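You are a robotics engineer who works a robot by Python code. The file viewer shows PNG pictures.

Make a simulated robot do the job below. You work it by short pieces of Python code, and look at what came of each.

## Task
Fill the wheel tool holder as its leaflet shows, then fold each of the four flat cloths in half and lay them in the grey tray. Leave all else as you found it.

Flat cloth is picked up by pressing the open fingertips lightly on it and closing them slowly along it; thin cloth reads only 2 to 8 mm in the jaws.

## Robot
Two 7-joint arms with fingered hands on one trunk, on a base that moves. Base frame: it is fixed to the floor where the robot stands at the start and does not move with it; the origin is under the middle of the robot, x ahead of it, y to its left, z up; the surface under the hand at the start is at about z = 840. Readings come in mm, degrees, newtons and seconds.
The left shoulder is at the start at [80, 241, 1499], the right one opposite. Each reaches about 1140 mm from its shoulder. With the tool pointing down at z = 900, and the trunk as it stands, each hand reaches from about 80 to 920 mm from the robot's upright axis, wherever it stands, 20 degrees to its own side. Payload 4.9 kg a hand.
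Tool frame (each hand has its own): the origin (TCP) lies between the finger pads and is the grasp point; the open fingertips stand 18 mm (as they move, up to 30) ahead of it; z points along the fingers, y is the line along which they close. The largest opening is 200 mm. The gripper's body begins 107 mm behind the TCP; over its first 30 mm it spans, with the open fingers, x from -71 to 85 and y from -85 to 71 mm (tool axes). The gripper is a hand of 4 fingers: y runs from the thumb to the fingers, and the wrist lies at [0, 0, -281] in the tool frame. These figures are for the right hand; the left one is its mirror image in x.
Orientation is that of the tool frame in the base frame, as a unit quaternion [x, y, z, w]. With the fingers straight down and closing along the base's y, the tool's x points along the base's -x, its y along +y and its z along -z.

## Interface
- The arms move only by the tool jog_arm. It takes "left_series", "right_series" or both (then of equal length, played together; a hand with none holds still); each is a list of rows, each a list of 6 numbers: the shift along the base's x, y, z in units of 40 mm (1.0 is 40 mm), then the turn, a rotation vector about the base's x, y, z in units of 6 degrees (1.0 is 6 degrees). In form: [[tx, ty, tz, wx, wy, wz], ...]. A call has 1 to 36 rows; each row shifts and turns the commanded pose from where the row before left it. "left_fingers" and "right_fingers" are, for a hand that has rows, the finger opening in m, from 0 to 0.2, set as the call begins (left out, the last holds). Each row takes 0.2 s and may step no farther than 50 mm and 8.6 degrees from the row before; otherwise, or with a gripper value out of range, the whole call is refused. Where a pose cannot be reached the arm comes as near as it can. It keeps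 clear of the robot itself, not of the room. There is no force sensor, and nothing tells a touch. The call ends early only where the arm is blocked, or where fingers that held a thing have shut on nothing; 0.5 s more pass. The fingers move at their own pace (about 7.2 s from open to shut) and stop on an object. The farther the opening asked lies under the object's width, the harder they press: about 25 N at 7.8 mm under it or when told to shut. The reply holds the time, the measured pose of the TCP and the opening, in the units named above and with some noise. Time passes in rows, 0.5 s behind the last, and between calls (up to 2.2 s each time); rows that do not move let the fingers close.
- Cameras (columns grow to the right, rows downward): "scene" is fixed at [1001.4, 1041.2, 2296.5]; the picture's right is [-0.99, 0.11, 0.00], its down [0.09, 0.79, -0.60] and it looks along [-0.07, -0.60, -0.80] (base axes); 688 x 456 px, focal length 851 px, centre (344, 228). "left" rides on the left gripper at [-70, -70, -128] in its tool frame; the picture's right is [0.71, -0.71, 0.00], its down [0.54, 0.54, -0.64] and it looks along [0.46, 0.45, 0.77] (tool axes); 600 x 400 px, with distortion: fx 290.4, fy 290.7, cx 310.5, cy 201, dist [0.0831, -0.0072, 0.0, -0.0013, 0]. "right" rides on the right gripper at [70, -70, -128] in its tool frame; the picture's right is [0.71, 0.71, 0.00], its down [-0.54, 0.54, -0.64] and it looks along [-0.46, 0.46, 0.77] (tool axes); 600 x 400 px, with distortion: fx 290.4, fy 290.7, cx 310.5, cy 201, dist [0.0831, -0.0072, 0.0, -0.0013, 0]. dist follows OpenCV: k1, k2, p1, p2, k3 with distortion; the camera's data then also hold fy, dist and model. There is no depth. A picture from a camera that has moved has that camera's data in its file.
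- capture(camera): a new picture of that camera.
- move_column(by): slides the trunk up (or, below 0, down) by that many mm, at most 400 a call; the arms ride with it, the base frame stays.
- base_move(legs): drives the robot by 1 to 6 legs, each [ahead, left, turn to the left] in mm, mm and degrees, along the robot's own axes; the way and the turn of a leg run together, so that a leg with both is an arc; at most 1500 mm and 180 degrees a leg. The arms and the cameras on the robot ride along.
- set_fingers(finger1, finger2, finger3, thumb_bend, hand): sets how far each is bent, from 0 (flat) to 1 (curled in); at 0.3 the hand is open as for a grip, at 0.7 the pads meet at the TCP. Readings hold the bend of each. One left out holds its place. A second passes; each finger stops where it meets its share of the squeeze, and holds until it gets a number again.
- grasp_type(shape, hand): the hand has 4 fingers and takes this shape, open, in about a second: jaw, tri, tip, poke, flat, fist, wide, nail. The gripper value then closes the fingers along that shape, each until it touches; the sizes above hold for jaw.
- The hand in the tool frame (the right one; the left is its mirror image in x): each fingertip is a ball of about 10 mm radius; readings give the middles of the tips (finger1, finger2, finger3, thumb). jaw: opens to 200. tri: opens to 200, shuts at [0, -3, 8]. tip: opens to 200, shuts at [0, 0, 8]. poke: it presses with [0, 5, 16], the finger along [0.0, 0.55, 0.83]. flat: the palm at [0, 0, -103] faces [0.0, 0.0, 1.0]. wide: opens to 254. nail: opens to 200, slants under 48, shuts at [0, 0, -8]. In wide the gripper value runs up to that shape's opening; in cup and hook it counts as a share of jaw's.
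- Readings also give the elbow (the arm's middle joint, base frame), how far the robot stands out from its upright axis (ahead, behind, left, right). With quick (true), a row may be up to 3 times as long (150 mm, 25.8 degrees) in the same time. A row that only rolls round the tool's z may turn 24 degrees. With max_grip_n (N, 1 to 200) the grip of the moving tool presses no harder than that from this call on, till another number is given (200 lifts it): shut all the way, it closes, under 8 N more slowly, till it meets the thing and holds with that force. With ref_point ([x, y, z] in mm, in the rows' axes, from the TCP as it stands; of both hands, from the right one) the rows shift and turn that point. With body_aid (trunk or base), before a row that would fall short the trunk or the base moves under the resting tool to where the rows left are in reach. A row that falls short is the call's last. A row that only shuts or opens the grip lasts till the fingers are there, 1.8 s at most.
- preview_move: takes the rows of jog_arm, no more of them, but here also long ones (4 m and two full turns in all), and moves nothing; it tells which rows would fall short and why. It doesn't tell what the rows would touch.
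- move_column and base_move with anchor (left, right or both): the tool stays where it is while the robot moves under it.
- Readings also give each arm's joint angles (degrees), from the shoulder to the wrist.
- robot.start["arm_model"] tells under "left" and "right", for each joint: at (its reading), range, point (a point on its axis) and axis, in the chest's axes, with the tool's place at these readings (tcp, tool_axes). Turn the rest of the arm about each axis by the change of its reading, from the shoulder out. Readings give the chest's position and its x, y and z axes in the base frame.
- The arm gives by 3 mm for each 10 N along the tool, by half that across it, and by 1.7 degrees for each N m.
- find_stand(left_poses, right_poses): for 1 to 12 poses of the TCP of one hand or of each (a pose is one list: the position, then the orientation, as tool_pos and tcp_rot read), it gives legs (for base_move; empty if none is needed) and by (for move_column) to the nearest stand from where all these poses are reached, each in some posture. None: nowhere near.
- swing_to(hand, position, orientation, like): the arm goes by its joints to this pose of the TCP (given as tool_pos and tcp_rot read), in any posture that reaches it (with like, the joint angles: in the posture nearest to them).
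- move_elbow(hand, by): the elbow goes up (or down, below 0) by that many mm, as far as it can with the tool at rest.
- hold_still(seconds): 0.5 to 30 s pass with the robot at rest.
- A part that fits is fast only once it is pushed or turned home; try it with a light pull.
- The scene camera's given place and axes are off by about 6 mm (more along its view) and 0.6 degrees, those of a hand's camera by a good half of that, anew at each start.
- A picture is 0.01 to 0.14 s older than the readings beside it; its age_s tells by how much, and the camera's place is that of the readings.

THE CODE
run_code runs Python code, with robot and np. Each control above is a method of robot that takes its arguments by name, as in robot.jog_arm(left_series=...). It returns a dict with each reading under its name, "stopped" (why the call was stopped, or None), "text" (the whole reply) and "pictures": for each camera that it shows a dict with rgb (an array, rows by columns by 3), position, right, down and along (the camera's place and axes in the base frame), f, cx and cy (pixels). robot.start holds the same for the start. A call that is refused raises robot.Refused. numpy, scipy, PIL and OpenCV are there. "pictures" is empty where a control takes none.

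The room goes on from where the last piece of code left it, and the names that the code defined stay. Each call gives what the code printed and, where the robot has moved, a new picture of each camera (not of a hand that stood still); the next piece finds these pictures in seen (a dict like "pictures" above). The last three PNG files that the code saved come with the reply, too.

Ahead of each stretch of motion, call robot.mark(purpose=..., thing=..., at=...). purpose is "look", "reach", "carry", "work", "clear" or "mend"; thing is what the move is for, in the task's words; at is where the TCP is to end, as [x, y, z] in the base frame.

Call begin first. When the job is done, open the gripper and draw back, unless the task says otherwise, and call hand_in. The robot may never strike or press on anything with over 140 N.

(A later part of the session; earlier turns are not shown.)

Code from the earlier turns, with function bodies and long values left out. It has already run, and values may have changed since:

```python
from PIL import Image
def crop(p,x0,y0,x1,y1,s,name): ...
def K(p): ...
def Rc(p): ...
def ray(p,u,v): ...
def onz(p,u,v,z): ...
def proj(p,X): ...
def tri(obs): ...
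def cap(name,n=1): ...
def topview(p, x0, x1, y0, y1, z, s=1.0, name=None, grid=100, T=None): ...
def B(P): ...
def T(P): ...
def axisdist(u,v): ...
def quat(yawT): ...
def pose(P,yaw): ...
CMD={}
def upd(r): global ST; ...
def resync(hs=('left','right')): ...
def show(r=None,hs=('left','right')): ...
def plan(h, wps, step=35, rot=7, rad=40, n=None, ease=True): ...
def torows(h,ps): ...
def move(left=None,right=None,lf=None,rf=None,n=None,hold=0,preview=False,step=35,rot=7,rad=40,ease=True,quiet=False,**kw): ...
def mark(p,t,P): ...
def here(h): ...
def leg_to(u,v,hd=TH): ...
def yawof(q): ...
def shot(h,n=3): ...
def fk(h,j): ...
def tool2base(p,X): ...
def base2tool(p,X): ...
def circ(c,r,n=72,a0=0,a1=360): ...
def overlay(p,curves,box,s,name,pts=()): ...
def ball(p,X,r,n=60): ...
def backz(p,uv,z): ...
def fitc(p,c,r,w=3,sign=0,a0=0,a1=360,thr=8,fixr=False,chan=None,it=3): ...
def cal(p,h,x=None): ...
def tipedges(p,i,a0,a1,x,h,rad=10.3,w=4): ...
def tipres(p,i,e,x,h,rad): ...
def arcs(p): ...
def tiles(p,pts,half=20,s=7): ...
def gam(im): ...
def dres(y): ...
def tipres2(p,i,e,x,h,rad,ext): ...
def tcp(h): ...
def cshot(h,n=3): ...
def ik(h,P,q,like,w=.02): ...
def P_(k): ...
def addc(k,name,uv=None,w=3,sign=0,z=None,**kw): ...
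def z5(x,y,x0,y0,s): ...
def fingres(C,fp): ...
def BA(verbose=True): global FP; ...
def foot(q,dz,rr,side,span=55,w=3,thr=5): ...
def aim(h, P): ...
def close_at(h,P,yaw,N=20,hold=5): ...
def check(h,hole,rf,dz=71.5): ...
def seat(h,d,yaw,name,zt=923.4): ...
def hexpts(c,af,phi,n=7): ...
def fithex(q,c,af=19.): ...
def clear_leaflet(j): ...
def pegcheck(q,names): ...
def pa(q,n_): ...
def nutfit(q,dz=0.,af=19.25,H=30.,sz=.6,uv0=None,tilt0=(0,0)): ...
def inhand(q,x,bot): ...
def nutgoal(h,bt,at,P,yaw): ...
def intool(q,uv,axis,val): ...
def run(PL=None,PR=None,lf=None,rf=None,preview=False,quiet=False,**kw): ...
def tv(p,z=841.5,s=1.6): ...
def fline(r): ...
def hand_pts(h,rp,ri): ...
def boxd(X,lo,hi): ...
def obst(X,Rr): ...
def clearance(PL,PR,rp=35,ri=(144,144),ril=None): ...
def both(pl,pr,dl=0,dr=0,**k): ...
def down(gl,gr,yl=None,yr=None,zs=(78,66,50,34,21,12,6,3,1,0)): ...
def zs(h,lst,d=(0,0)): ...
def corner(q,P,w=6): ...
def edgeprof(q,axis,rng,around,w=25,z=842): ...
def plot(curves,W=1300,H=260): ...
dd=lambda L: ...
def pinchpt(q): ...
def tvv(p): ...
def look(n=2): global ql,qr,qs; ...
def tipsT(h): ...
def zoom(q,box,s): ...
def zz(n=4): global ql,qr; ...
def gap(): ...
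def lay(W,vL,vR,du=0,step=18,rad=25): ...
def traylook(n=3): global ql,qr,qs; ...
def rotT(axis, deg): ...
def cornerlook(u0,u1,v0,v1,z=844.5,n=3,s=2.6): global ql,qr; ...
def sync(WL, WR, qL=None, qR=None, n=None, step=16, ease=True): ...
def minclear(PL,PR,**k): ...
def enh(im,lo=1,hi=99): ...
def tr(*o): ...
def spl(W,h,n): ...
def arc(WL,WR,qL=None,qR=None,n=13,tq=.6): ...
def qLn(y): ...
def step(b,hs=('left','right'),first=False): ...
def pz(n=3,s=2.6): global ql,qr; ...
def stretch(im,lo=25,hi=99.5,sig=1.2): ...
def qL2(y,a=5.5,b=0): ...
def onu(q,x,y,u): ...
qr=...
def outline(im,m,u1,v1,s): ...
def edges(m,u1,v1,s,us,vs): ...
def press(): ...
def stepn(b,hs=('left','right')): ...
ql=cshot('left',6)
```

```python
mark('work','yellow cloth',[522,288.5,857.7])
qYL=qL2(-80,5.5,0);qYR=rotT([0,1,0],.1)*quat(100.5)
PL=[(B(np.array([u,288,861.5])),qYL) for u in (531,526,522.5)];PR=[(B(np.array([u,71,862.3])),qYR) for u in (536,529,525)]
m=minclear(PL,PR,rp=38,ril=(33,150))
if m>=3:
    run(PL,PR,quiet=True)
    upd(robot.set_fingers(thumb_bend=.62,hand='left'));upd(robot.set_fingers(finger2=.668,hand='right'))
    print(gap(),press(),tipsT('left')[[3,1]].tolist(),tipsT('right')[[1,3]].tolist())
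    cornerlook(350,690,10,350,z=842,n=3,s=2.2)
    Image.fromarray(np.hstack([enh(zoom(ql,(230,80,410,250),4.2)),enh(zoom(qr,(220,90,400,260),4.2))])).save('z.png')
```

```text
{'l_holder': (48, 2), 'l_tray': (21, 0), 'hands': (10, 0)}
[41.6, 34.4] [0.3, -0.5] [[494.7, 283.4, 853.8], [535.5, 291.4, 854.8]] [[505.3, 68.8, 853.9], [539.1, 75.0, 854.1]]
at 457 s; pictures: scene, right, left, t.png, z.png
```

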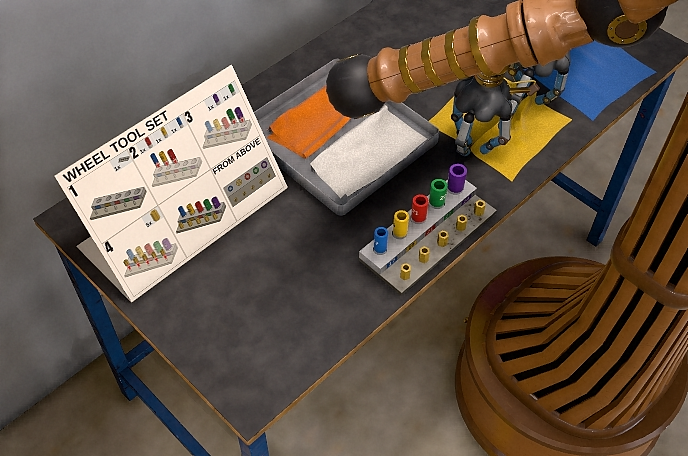

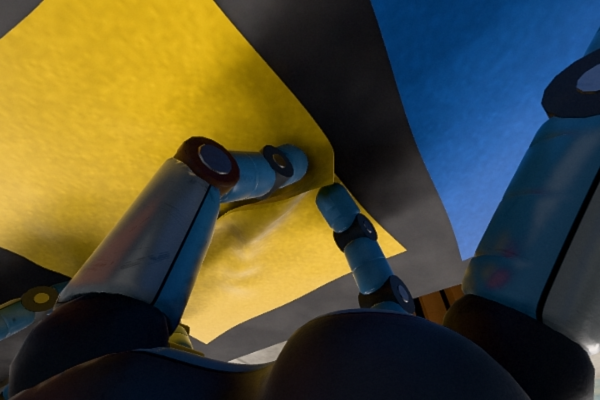

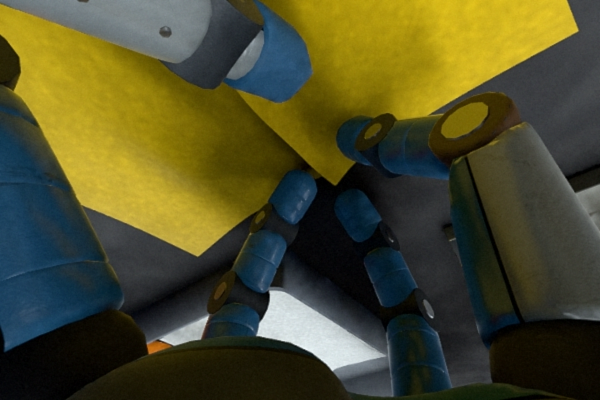

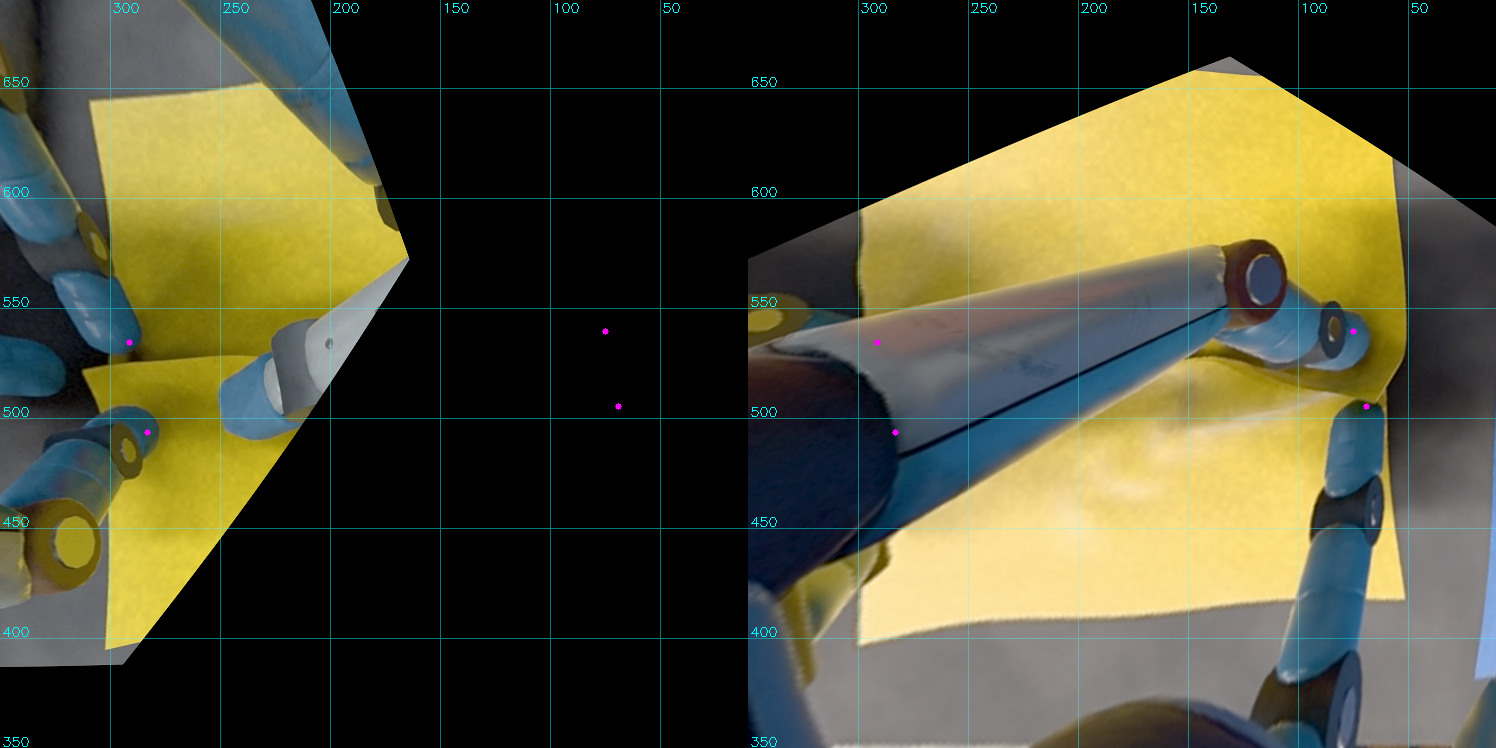

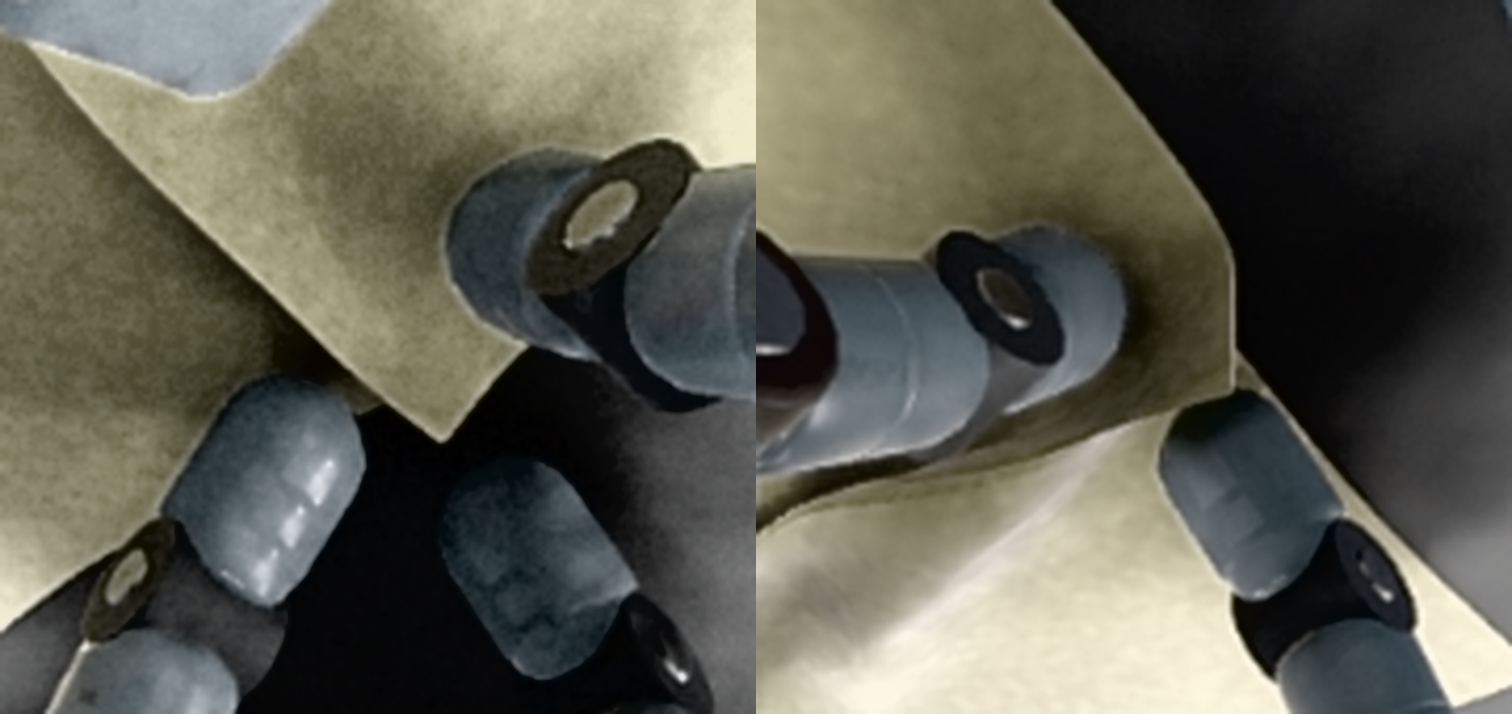

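```python
run([(B(np.array([522.5,288,z])),qYL) for z in (859.3,857.8)],[(B(np.array([525,71,z])),qYR) for z in (860.5,859.3)],quiet=True)
print(gap(),press(),tipsT('left')[[3,1]].tolist(),tipsT('right')[[1,3]].tolist())
stepn(.675,('left',))
cornerlook(350,690,10,350,z=842,n=3,s=2.2)
Image.fromarray(np.hstack([enh(zoom(ql,(230,80,410,250),4.2)),enh(zoom(qr,(220,90,400,260),4.2))])).save('z.png')
```

```text
[41.6, 34.4] [1.9, 0.3] [[494.7, 284.1, 851.7], [535.6, 292.1, 852.7]] [[504.8, 68.8, 851.7], [538.6, 75.0, 851.9]]
0.675 [24.4, 34.4] [1.1, 0.4] [[511.4, 287.5, 853.2], [535.5, 291.4, 852.2]] [[505.0, 68.8, 851.8], [538.8, 75.0, 852.0]]
at 459 s; pictures: scene, t.png, z.png
```

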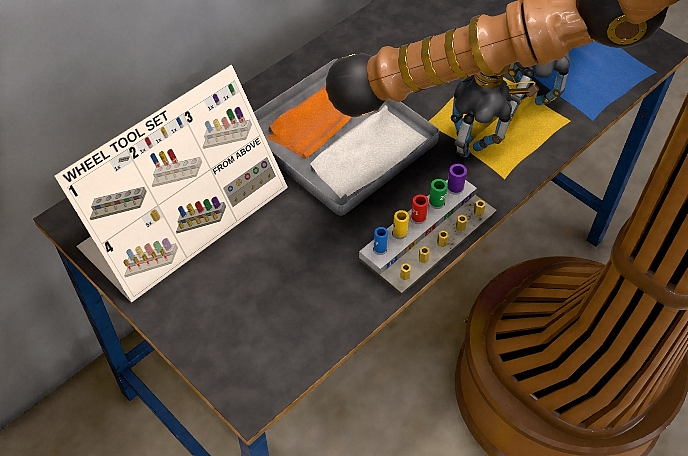

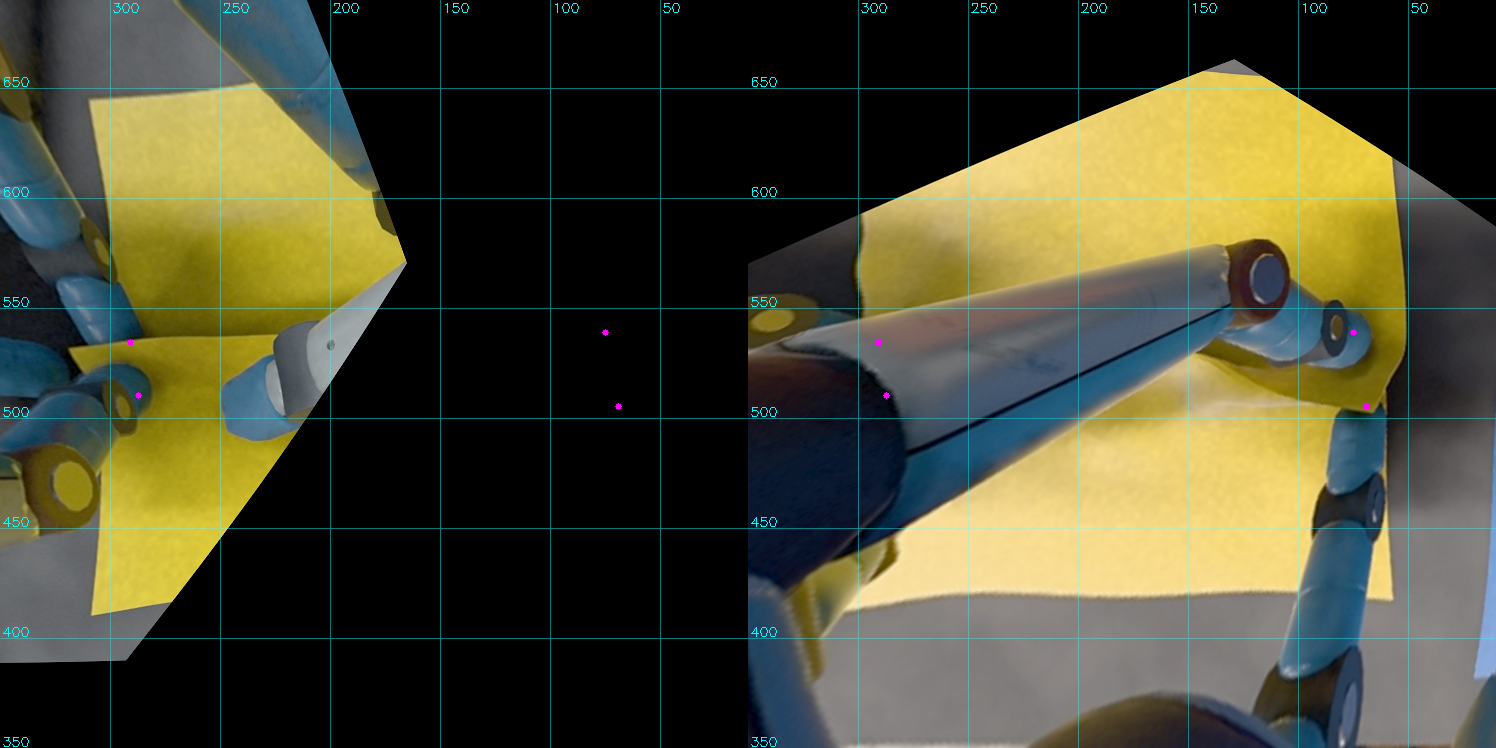

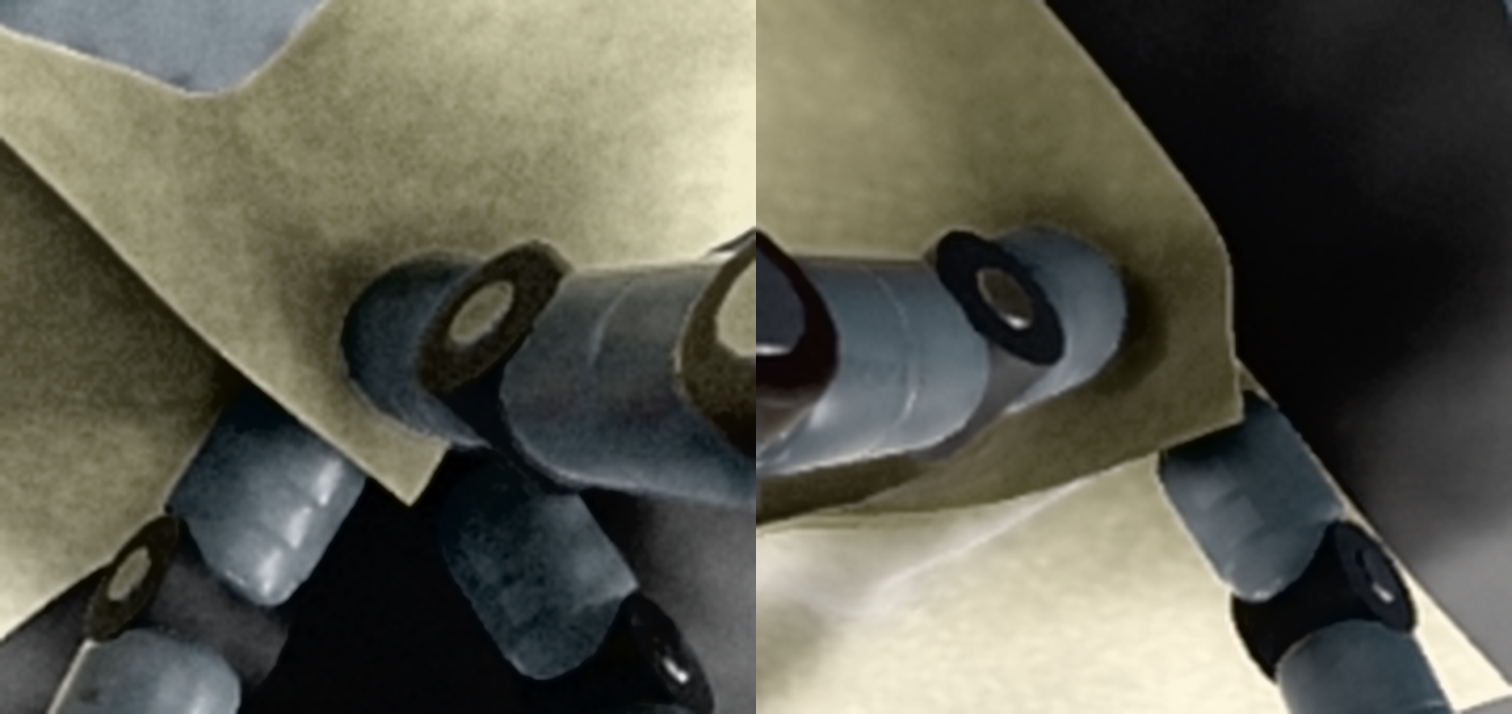

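```python
step(.77)
g=gap()
Image.fromarray(np.hstack([enh(zoom(cshot('left'),(230,80,410,250),4.2)),enh(zoom(cshot('right'),(220,90,400,260),4.2))])).save('z.png')
print(g)
```

```text
0.77 [19.3, 20.0] [np.float64(0.9), np.float64(-0.2)] [[533.0, 291.7, 852.4], [514.1, 287.9, 852.8]] [[509.2, 68.6, 851.8], [528.3, 73.3, 855.8]]
[19.3, 20.0]
at 461 s; pictures: scene, z.png
```

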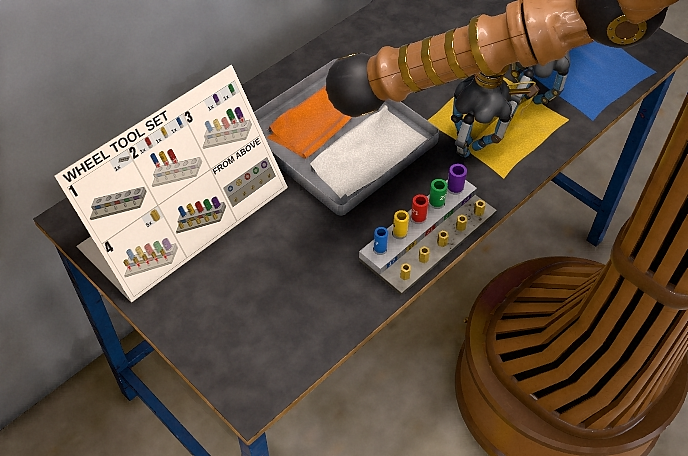

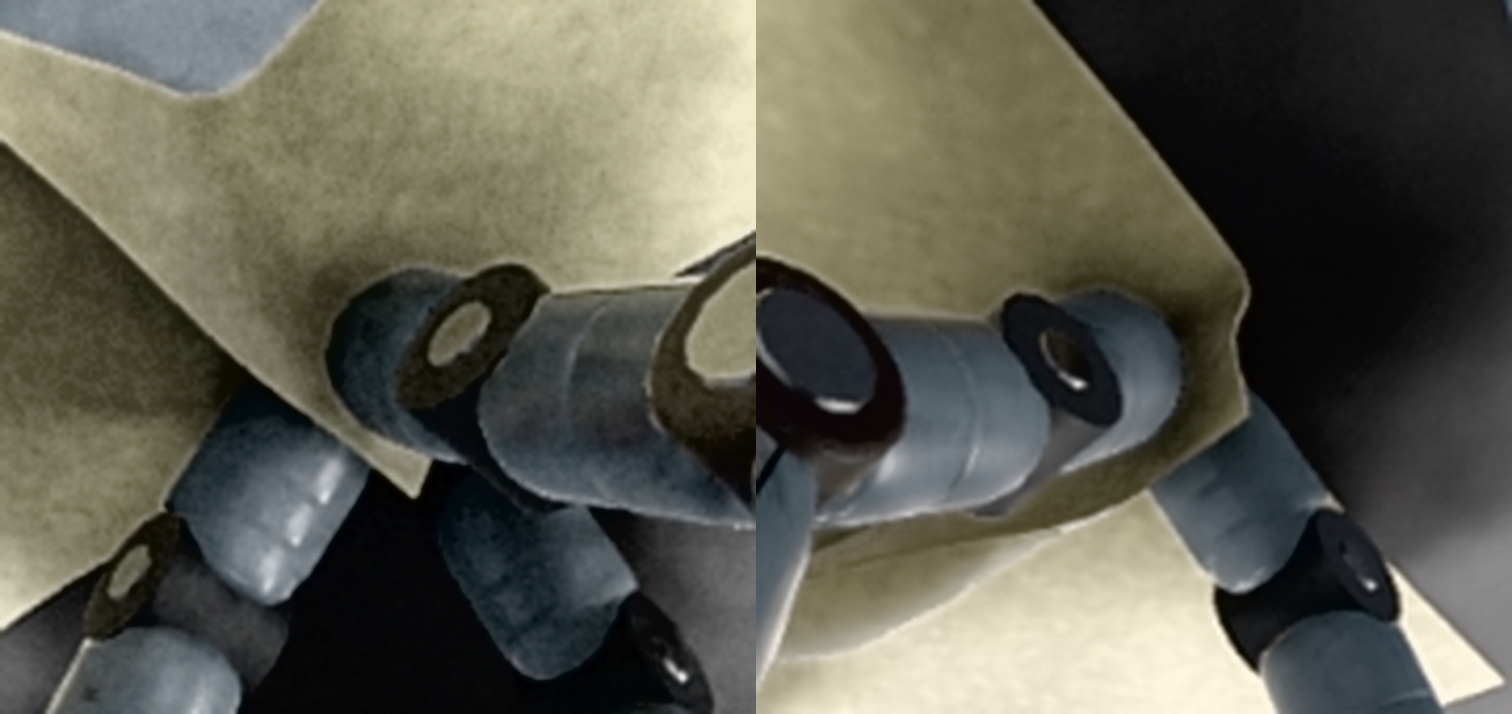

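```python
l0=here('left');r0=here('right')
pl=[(l0+[0,0,30],None),([524,290,1055],None),([750,560,1058],None),([760,584,1052],None),([760,584,1030],None)]
pr=[(r0+[0,0,30],None),([526,73,1055],None),([753,343,1058],None),([764,367,1052],None),([764,367,1030],None)]
PL,PR=both(pl,pr,step=27,rad=45)
m=minclear(PL,PR,ril=(33,150));print(len(PL),m);print([np.round(T(p[0])).tolist() for p in PL[:13]])
run(PL,PR,preview=True)
if m>=3:
    mark('carry','yellow cloth',pl[-1][0])
    run(PL,PR);print(gap())
    qs=cshot('scene',6);ql=cshot('left',3);qr=cshot('right',3)
    Image.fromarray(zoom(qs,(245,35,445,215),5.5)).save('s.png')
    Image.fromarray(np.hstack([zoom(ql,(170,20,430,240),3),zoom(qr,(110,20,370,240),3)])).save('z.png')
```

```text
{'l_holder': (50, 0), 'l_tray': (22, 0), 'hands': (11, 24)}
25 11
[[523.0, 288.0, 866.0], [523.0, 288.0, 884.0], [523.0, 288.0, 910.0], [523.0, 289.0, 936.0], [523.0, 289.0, 962.0], [523.0, 289.0, 988.0], [524.0, 290.0, 1014.0], [527.0, 294.0, 1035.0], [535.0, 303.0, 1049.0], [548.0, 318.0, 1055.0], [564.0, 338.0, 1056.0], [581.0, 358.0, 1056.0], [598.0, 378.0, 1056.0]]
every row is in reach
left fingertips at the last pose, as now bent (base frame): [[829.0, -352.0, 1032.0], [938.0, -246.0, 1023.0], [951.0, -216.0, 1025.0], [923.0, -234.0, 1024.0]]
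right fingertips at the last pose, as now bent (base frame): [[659.0, -489.0, 1049.0], [748.0, -364.0, 1022.0], [862.0, -259.0, 1050.0], [763.0, -377.0, 1025.0]]
t 467.2 stopped None
left T [ 761.8  584.2 1029.1] cmd [ 760.  584. 1030.] yaw/tilt [-80.1   5.4] open 137.1 elbow [ 452.   809.2 1427. ] j [64.0, 82.5, -107.9, 106.5, 73.8, -79.4, 56.2]
   tips [[-149.6, 0.3, -17.5], [0.7, 9.7, 6.4], [32.2, 0.4, 7.5], [0.3, -9.6, 5.9]] [0.0, 0.7, 0.61, 0.68]
right T [ 762.9  368.3 1029.6] cmd [ 764.  367. 1030.] yaw/tilt [100.7   0.1] open 140.1 elbow [ 664.5  -21.7 1433. ] j [1.1, 83.1, -105.6, 82.2, 84.7, -73.5, -108.0]
   tips [[153.2, 0.1, -19.8], [0.4, 16.0, 7.3], [-153.6, 0.2, -20.7], [-0.7, -3.6, 3.3]] [0.0, 0.68, 0.0, 0.72]
[19.3, 20.0]
at 468 s; pictures: scene, right, left, s.png, z.png
```

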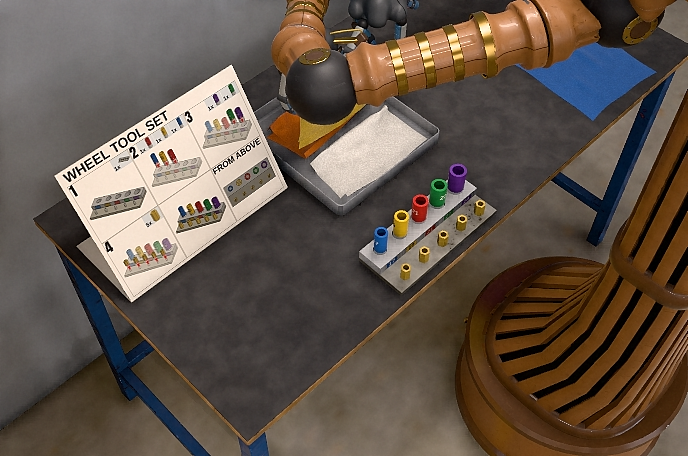

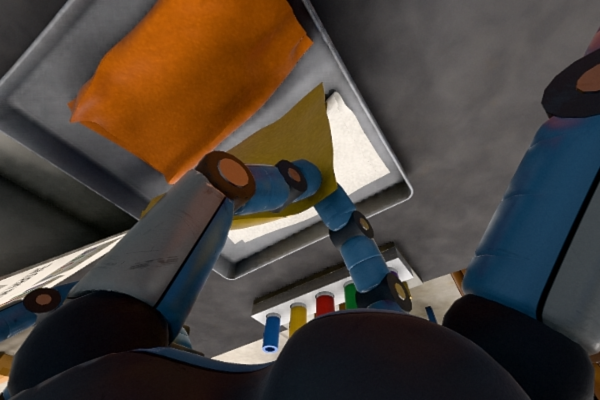

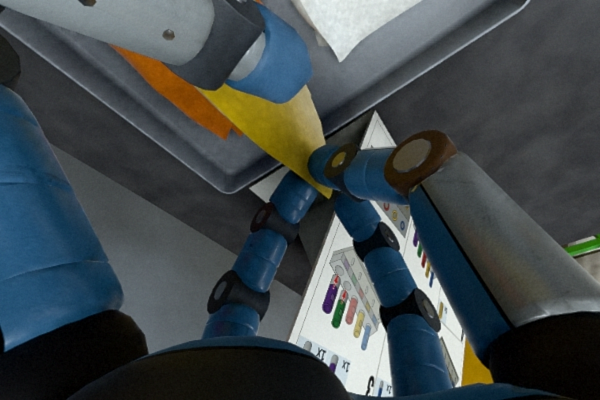

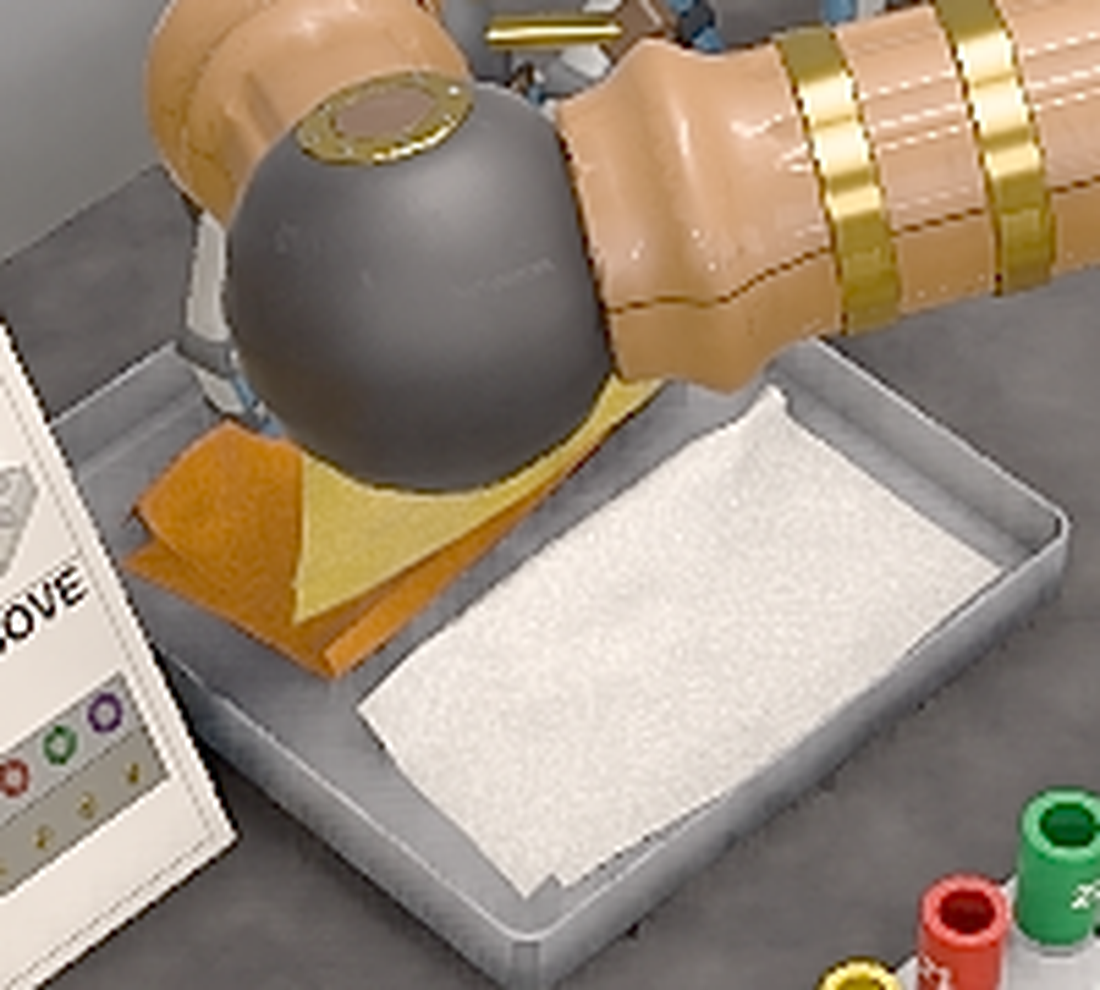

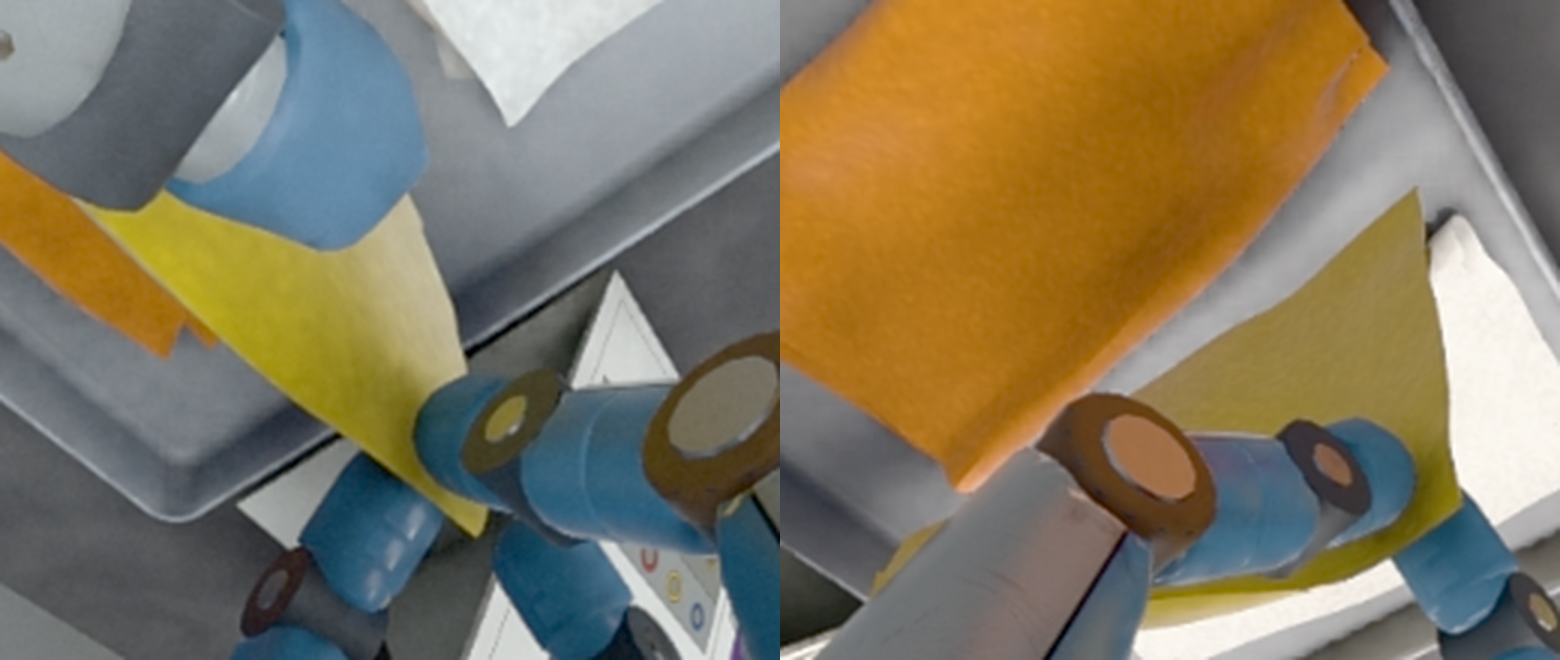

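```python
print(pinchpt(ql),pinchpt(qr))
for u in (757,762,767,772): print(u,'scene L',onu(qs,299,148.3,u),onu(qs,298.2,142,u),'scene mid',onu(qs,335,127.5,u),'R far',onu(qr,322.3,82.3,u),'L cam',onu(ql,306.5,84,u))
tr((qs,299,148.3),(ql,306.5,84))
tr((qs,305.5,158),(qr,170.5,183.5))
qs=cshot('scene',10)
Image.fromarray(zoom(qs,(285,95,375,165),12)).save('s.png')
Image.fromarray(np.hstack([zoom(ql,(270,50,350,170),7),zoom(qr,(290,60,370,180),7)])).save('z.png')
```

```text
[ 760.4  584.7 1023.9] [ 756.9  367.5 1024.3]
757 scene L [757.  607.6 893.8] [757.  608.9 915.3] scene mid [757.  497.5 879.1] R far [757.  356.7 851.3] L cam [757.  582.7 910.1]
762 scene L [762.  603.3 886.5] [762.  604.7 908.1] scene mid [762.  492.6 871.7] R far [762.  354.1 868.8] L cam [762.  592.  884.7]
767 scene L [767.  599.  879.2] [767.  600.4 900.9] scene mid [767.  487.8 864.3] R far [767.  351.5 886.2] L cam [767.  601.3 859.2]
772 scene L [772.  594.7 872. ] [772.  596.2 893.7] scene mid [772.  482.9 857. ] R far [772.  348.9 903.7] L cam [772.  610.7 833.8]
[766.1 596.6 876.3] [[1.1, 0.5], [-1.2, 2.9]]
[758.  591.8 849.6] [[-1.0, -0.3], [2.0, 0.3]]
at 468 s; pictures: s.png, z.png
```

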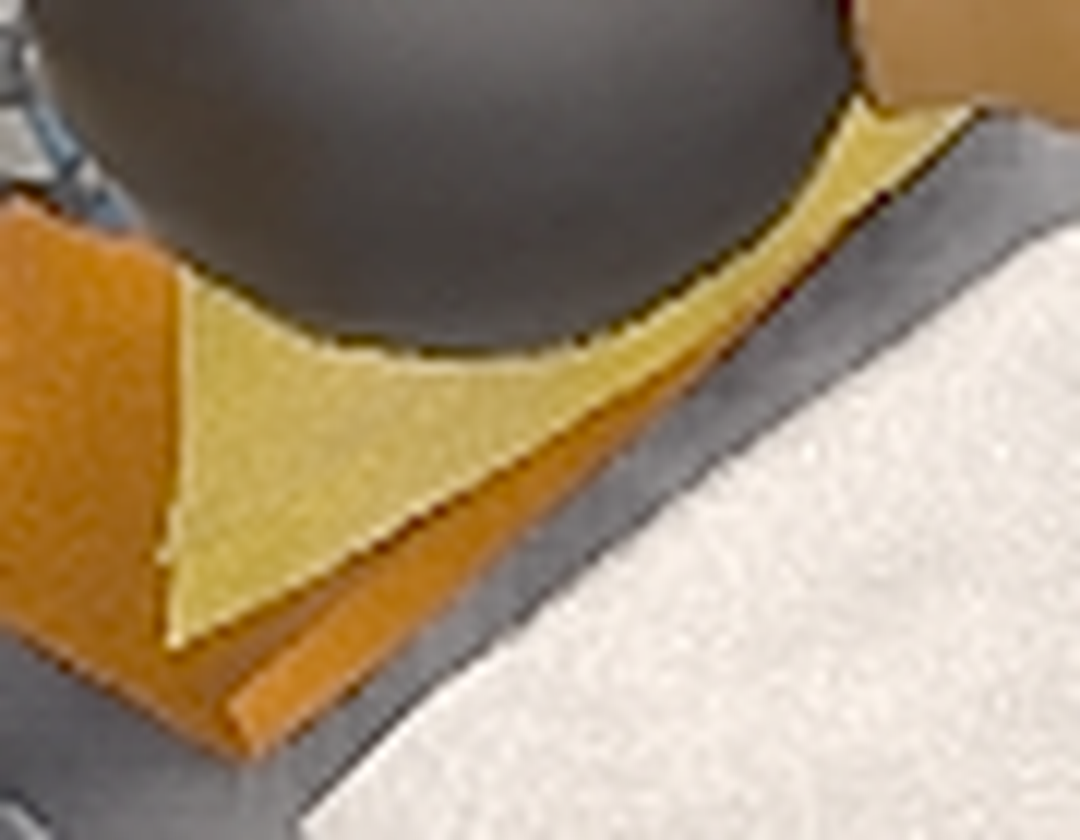

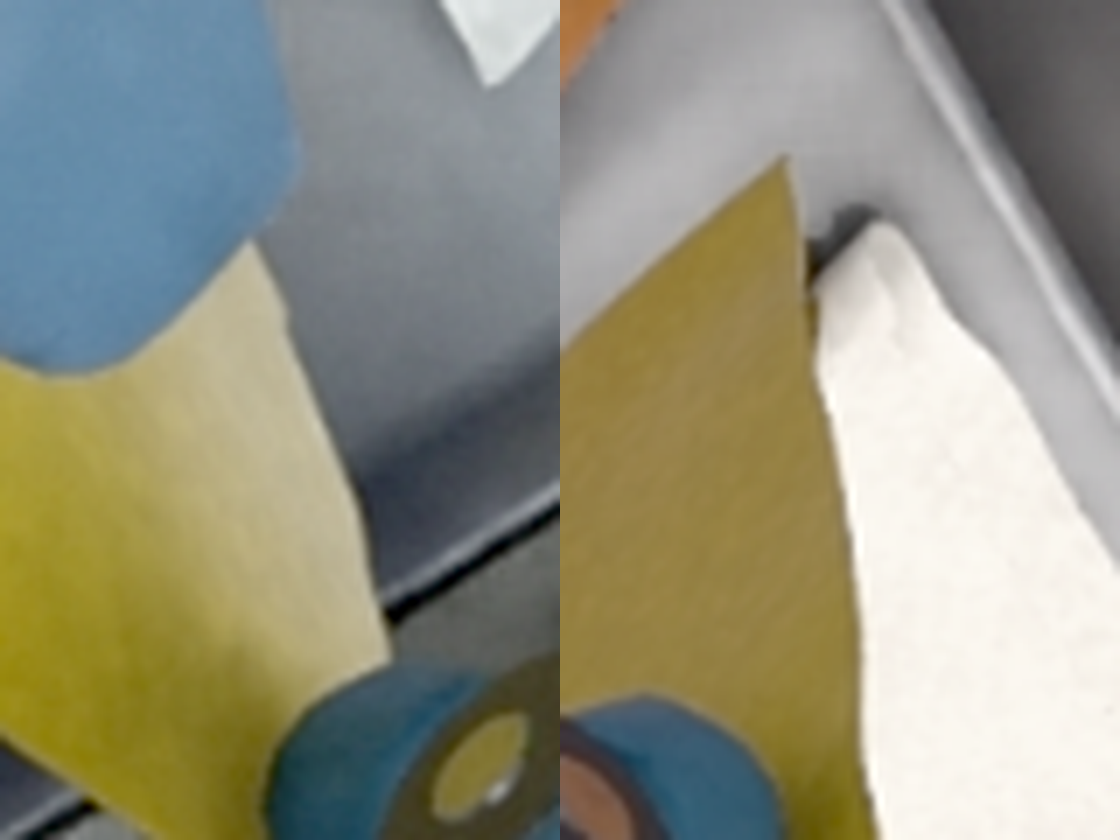

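```python
tr((qs,298.6,141.7),(ql,311,94.5))
PL,PR=arc([[753,585,1019],[765,585,1006],[776,585,995],[771,585,979]],[[756,368,1014],[770,368,998],[783,368,985],[778,368,968]],n=9)
m=minclear(PL,PR,ril=(33,150));print(len(PL),m);print([np.round(T(p[0])).tolist() for p in PL])
if m>=3:
    mark('work','yellow cloth',[771,585,979])
    run(PL,PR,quiet=True);print(gap())
    qs=cshot('scene',8);ql=cshot('left',3);qr=cshot('right',3)
    Image.fromarray(zoom(qs,(275,85,395,175),9)).save('s.png')
    Image.fromarray(np.hstack([zoom(ql,(170,20,430,240),3),zoom(qr,(110,20,370,240),3)])).save('z.png')
```

```text
[764.1 597.9 900. ] [[1.4, 0.7], [-1.7, 3.7]]
{'l_leaflet': (44, 8), 'hands': (7, 6)}
9 7
[[758.0, 584.0, 1028.0], [754.0, 585.0, 1024.0], [754.0, 585.0, 1017.0], [760.0, 585.0, 1010.0], [769.0, 585.0, 1003.0], [775.0, 585.0, 997.0], [775.0, 585.0, 989.0], [773.0, 585.0, 982.0], [771.0, 585.0, 979.0]]
[19.3, 20.0]
at 470 s; pictures: scene, right, left, s.png, z.png
```

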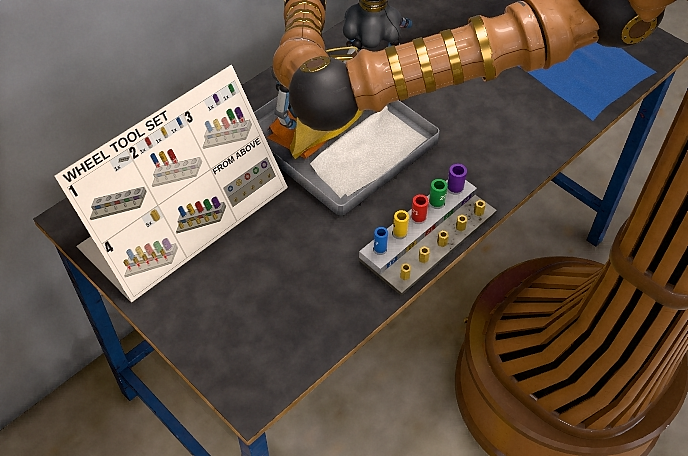

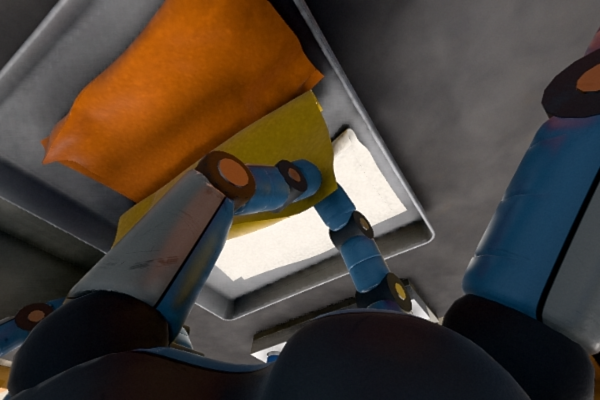

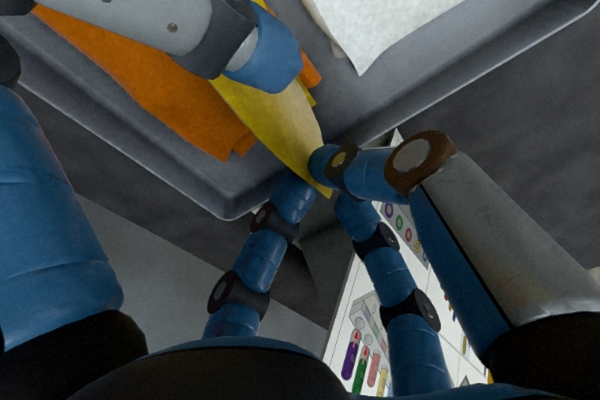

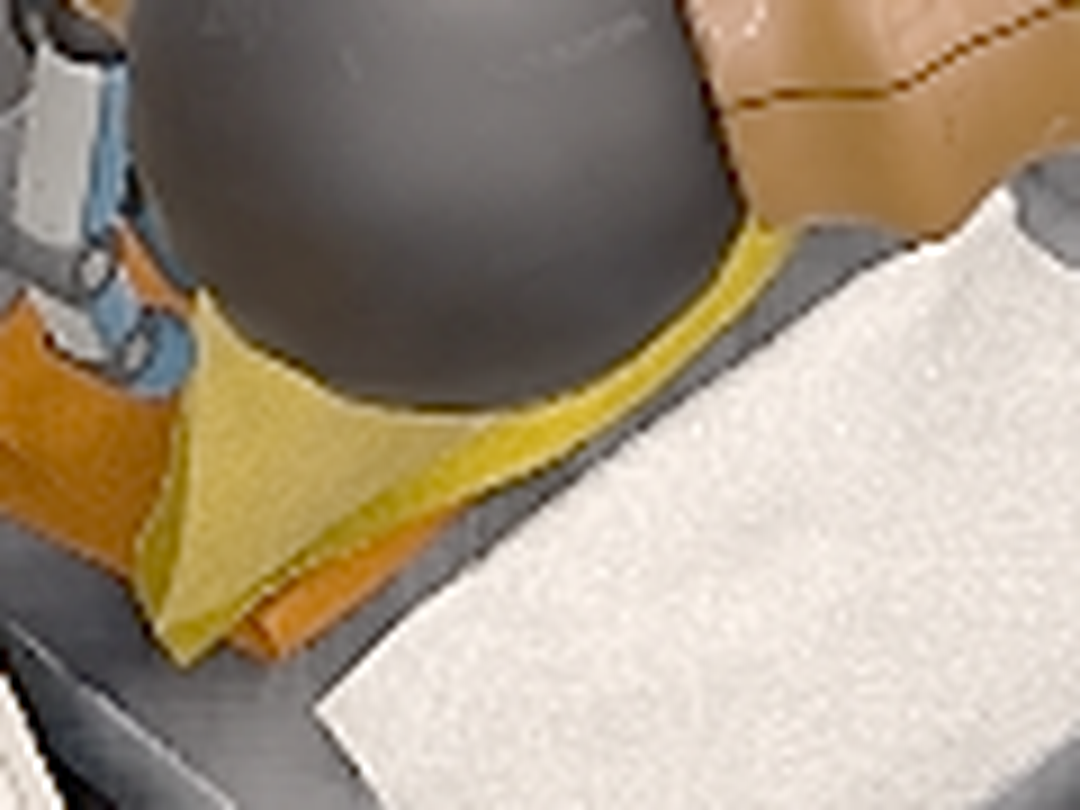

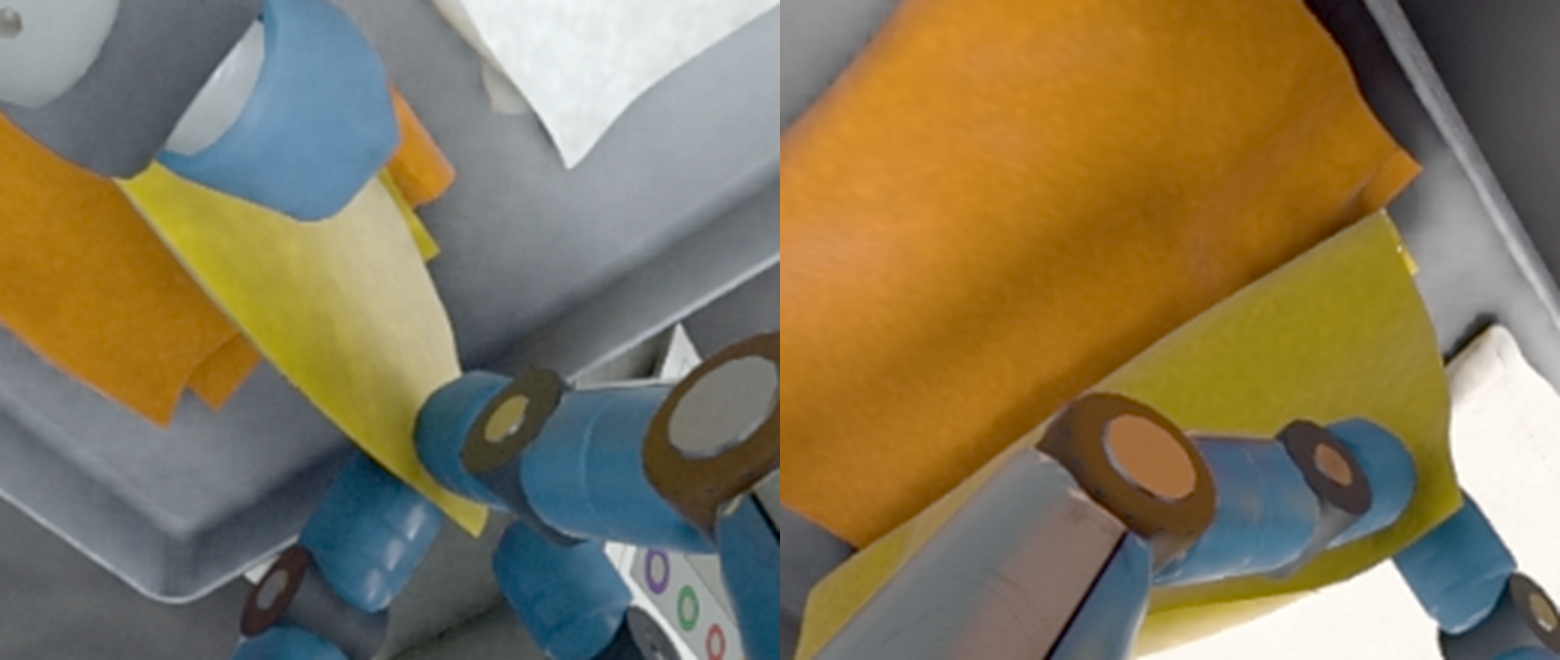

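```python
tr((qs,295.5,159),(ql,316,103.5));tr((qs,292.8,155.5),(ql,310,87))
print(np.round(T(onz(qr,322.7,111.3,846)),1))
PL,PR=sync([[793,585,976],[838,584,938],[882,583,888]],[[801,368,965],[843,368,929],[884,368,886]],step=14)
m=minclear(PL,PR,rp=20,ril=(33,150));print(len(PL),m);run(PL,PR,preview=True)
```

```text
[772.7 607.2 845.9] [[-0.4, -0.2], [0.5, -1.1]]
[778.3 599.2 840.6] [[3.4, 1.7], [-3.9, 9.3]]
[766.  362.5 846. ]
{'l_tray': (-1, 12), 'l_leaflet': (10, 5), 'r_tray': (-4, 12), 'hands': (7, 2)}
13 -4
every row is in reach
left fingertips at the last pose, as now bent (base frame): [[903.0, -450.0, 891.0], [1012.0, -343.0, 881.0], [1026.0, -313.0, 883.0], [998.0, -331.0, 882.0]]
right fingertips at the last pose, as now bent (base frame): [[733.0, -583.0, 905.0], [823.0, -458.0, 878.0], [937.0, -353.0, 906.0], [838.0, -471.0, 881.0]]
at 470 s; pictures: scene
```

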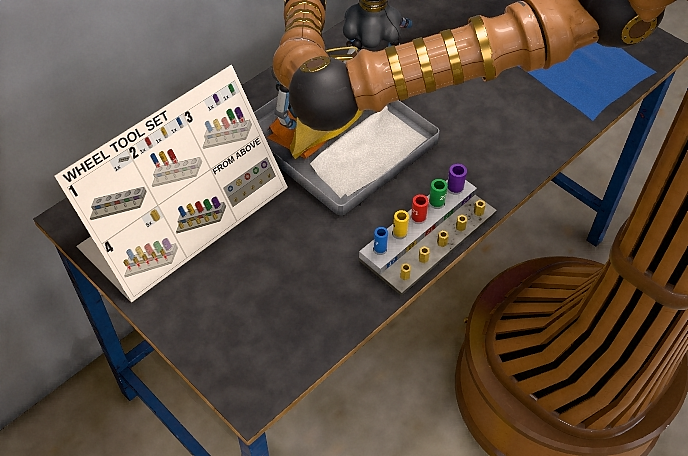

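```python
for u,z in ((878,888),(878,894),(884,896),(888,900),(890,905)):
    for rp in (12,24):
        print(u,z,rp,end=' ');minclear([(B(np.array([u,581.,z])),CMD['left'][1])],[(B(np.array([u+3,366.,z])),CMD['right'][1])],rp=rp,ril=(33,150))
print([np.round(fline(r),0).tolist() for r in (10,24,45)])
```

```text
878 888 12 {'l_tray': (5, 0), 'l_leaflet': (48, 0), 'r_tray': (4, 0), 'hands': (11, 0)}
878 888 24 {'l_tray': (-1, 0), 'l_leaflet': (48, 0), 'r_tray': (-3, 0), 'hands': (11, 0)}
878 894 12 {'l_tray': (8, 0), 'l_leaflet': (46, 0), 'r_tray': (8, 0), 'hands': (11, 0)}
878 894 24 {'l_tray': (4, 0), 'l_leaflet': (46, 0), 'r_tray': (2, 0), 'hands': (11, 0)}
884 896 12 {'l_tray': (5, 0), 'l_leaflet': (49, 0), 'r_tray': (7, 0), 'hands': (11, 0)}
884 896 24 {'l_tray': (2, 0), 'l_leaflet': (49, 0), 'r_tray': (0, 0), 'hands': (11, 0)}
888 900 12 {'l_tray': (7, 0), 'l_leaflet': (50, 0), 'r_tray': (8, 0), 'hands': (11, 0)}
888 900 24 {'l_tray': (3, 0), 'l_leaflet': (50, 0), 'r_tray': (1, 0), 'hands': (11, 0)}
890 905 12 {'l_tray': (11, 0), 'l_leaflet': (49, 0), 'r_tray': (11, 0), 'hands': (11, 0)}
890 905 24 {'l_tray': (7, 0), 'l_leaflet': (49, 0), 'r_tray': (6, 0), 'hands': (11, 0)}
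[[[57.0, -112.0], [57.0, -44.0], [34.0, -8.0], [10.0, 8.0]], [[57.0, -112.0], [65.0, -46.0], [46.0, -10.0], [24.0, 8.0]], [[57.0, -112.0], [75.0, -50.0], [63.0, -11.0], [45.0, 8.0]]]
at 470 s; pictures: none, as the robot has not moved
```

```python
qL0=CMD['left'][1];qR0=CMD['right'][1]
for a in (15,22,28):
    for u,z in ((884,882),(890,882),(890,886)):
        for rp in (12,26):
            print(a,u,z,rp,end=' ');minclear([(B(np.array([u,581.,z])),rotT([0,1,0],-a)*qL0)],[(B(np.array([u+2,367.,z])),rotT([0,1,0],-a)*qR0)],rp=rp,ril=(33,150))
print(np.round(T((rotT([0,1,0],-20)*qL0).apply([0,0,-100])+B(np.zeros(3)))))
```

```text
15 884 882 12 {'l_tray': (0, 0), 'l_leaflet': (39, 0), 'r_tray': (2, 0), 'hands': (12, 0)}
15 884 882 26 {'l_tray': (-4, 0), 'l_leaflet': (39, 0), 'r_tray': (-6, 0), 'hands': (12, 0)}
15 890 882 12 {'l_tray': (-5, 0), 'l_leaflet': (42, 0), 'r_tray': (-3, 0), 'hands': (12, 0)}
15 890 882 26 {'l_tray': (-9, 0), 'l_leaflet': (42, 0), 'r_tray': (-10, 0), 'hands': (12, 0)}
15 890 886 12 {'l_tray': (-1, 0), 'l_leaflet': (41, 0), 'r_tray': (0, 0), 'hands': (12, 0)}
15 890 886 26 {'l_tray': (-6, 0), 'l_leaflet': (41, 0), 'r_tray': (-6, 0), 'hands': (12, 0)}
22 884 882 12 {'l_tray': (2, 0), 'l_leaflet': (35, 0), 'r_tray': (4, 0), 'hands': (12, 0)}
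22 884 882 26 {'l_tray': (-3, 0), 'l_leaflet': (35, 0), 'r_tray': (-4, 0), 'hands': (12, 0)}
22 890 882 12 {'l_tray': (-2, 0), 'l_leaflet': (38, 0), 'r_tray': (-1, 0), 'hands': (12, 0)}
22 890 882 26 {'l_tray': (-7, 0), 'l_leaflet': (38, 0), 'r_tray': (-7, 0), 'hands': (12, 0)}
22 890 886 12 {'l_tray': (2, 0), 'l_leaflet': (37, 0), 'r_tray': (1, 0), 'hands': (12, 0)}
22 890 886 26 {'l_tray': (-3, 0), 'l_leaflet': (37, 0), 'r_tray': (-3, 0), 'hands': (12, 0)}
28 884 882 12 {'l_tray': (4, 0), 'l_leaflet': (33, 0), 'r_tray': (5, 0), 'hands': (12, 0)}
28 884 882 26 {'l_tray': (-1, 0), 'l_leaflet': (33, 0), 'r_tray': (-2, 0), 'hands': (12, 0)}
28 890 882 12 {'l_tray': (1, 0), 'l_leaflet': (35, 0), 'r_tray': (0, 0), 'hands': (12, 0)}
28 890 882 26 {'l_tray': (-4, 0), 'l_leaflet': (35, 0), 'r_tray': (-4, 0), 'hands': (12, 0)}
28 890 886 12 {'l_tray': (4, 0), 'l_leaflet': (34, 0), 'r_tray': (2, 0), 'hands': (12, 0)}
28 890 886 26 {'l_tray': (0, 0), 'l_leaflet': (34, 0), 'r_tray': (0, 0), 'hands': (12, 0)}
[-32.  -9.  94.]
at 470 s; pictures: none, as the robot has not moved
```

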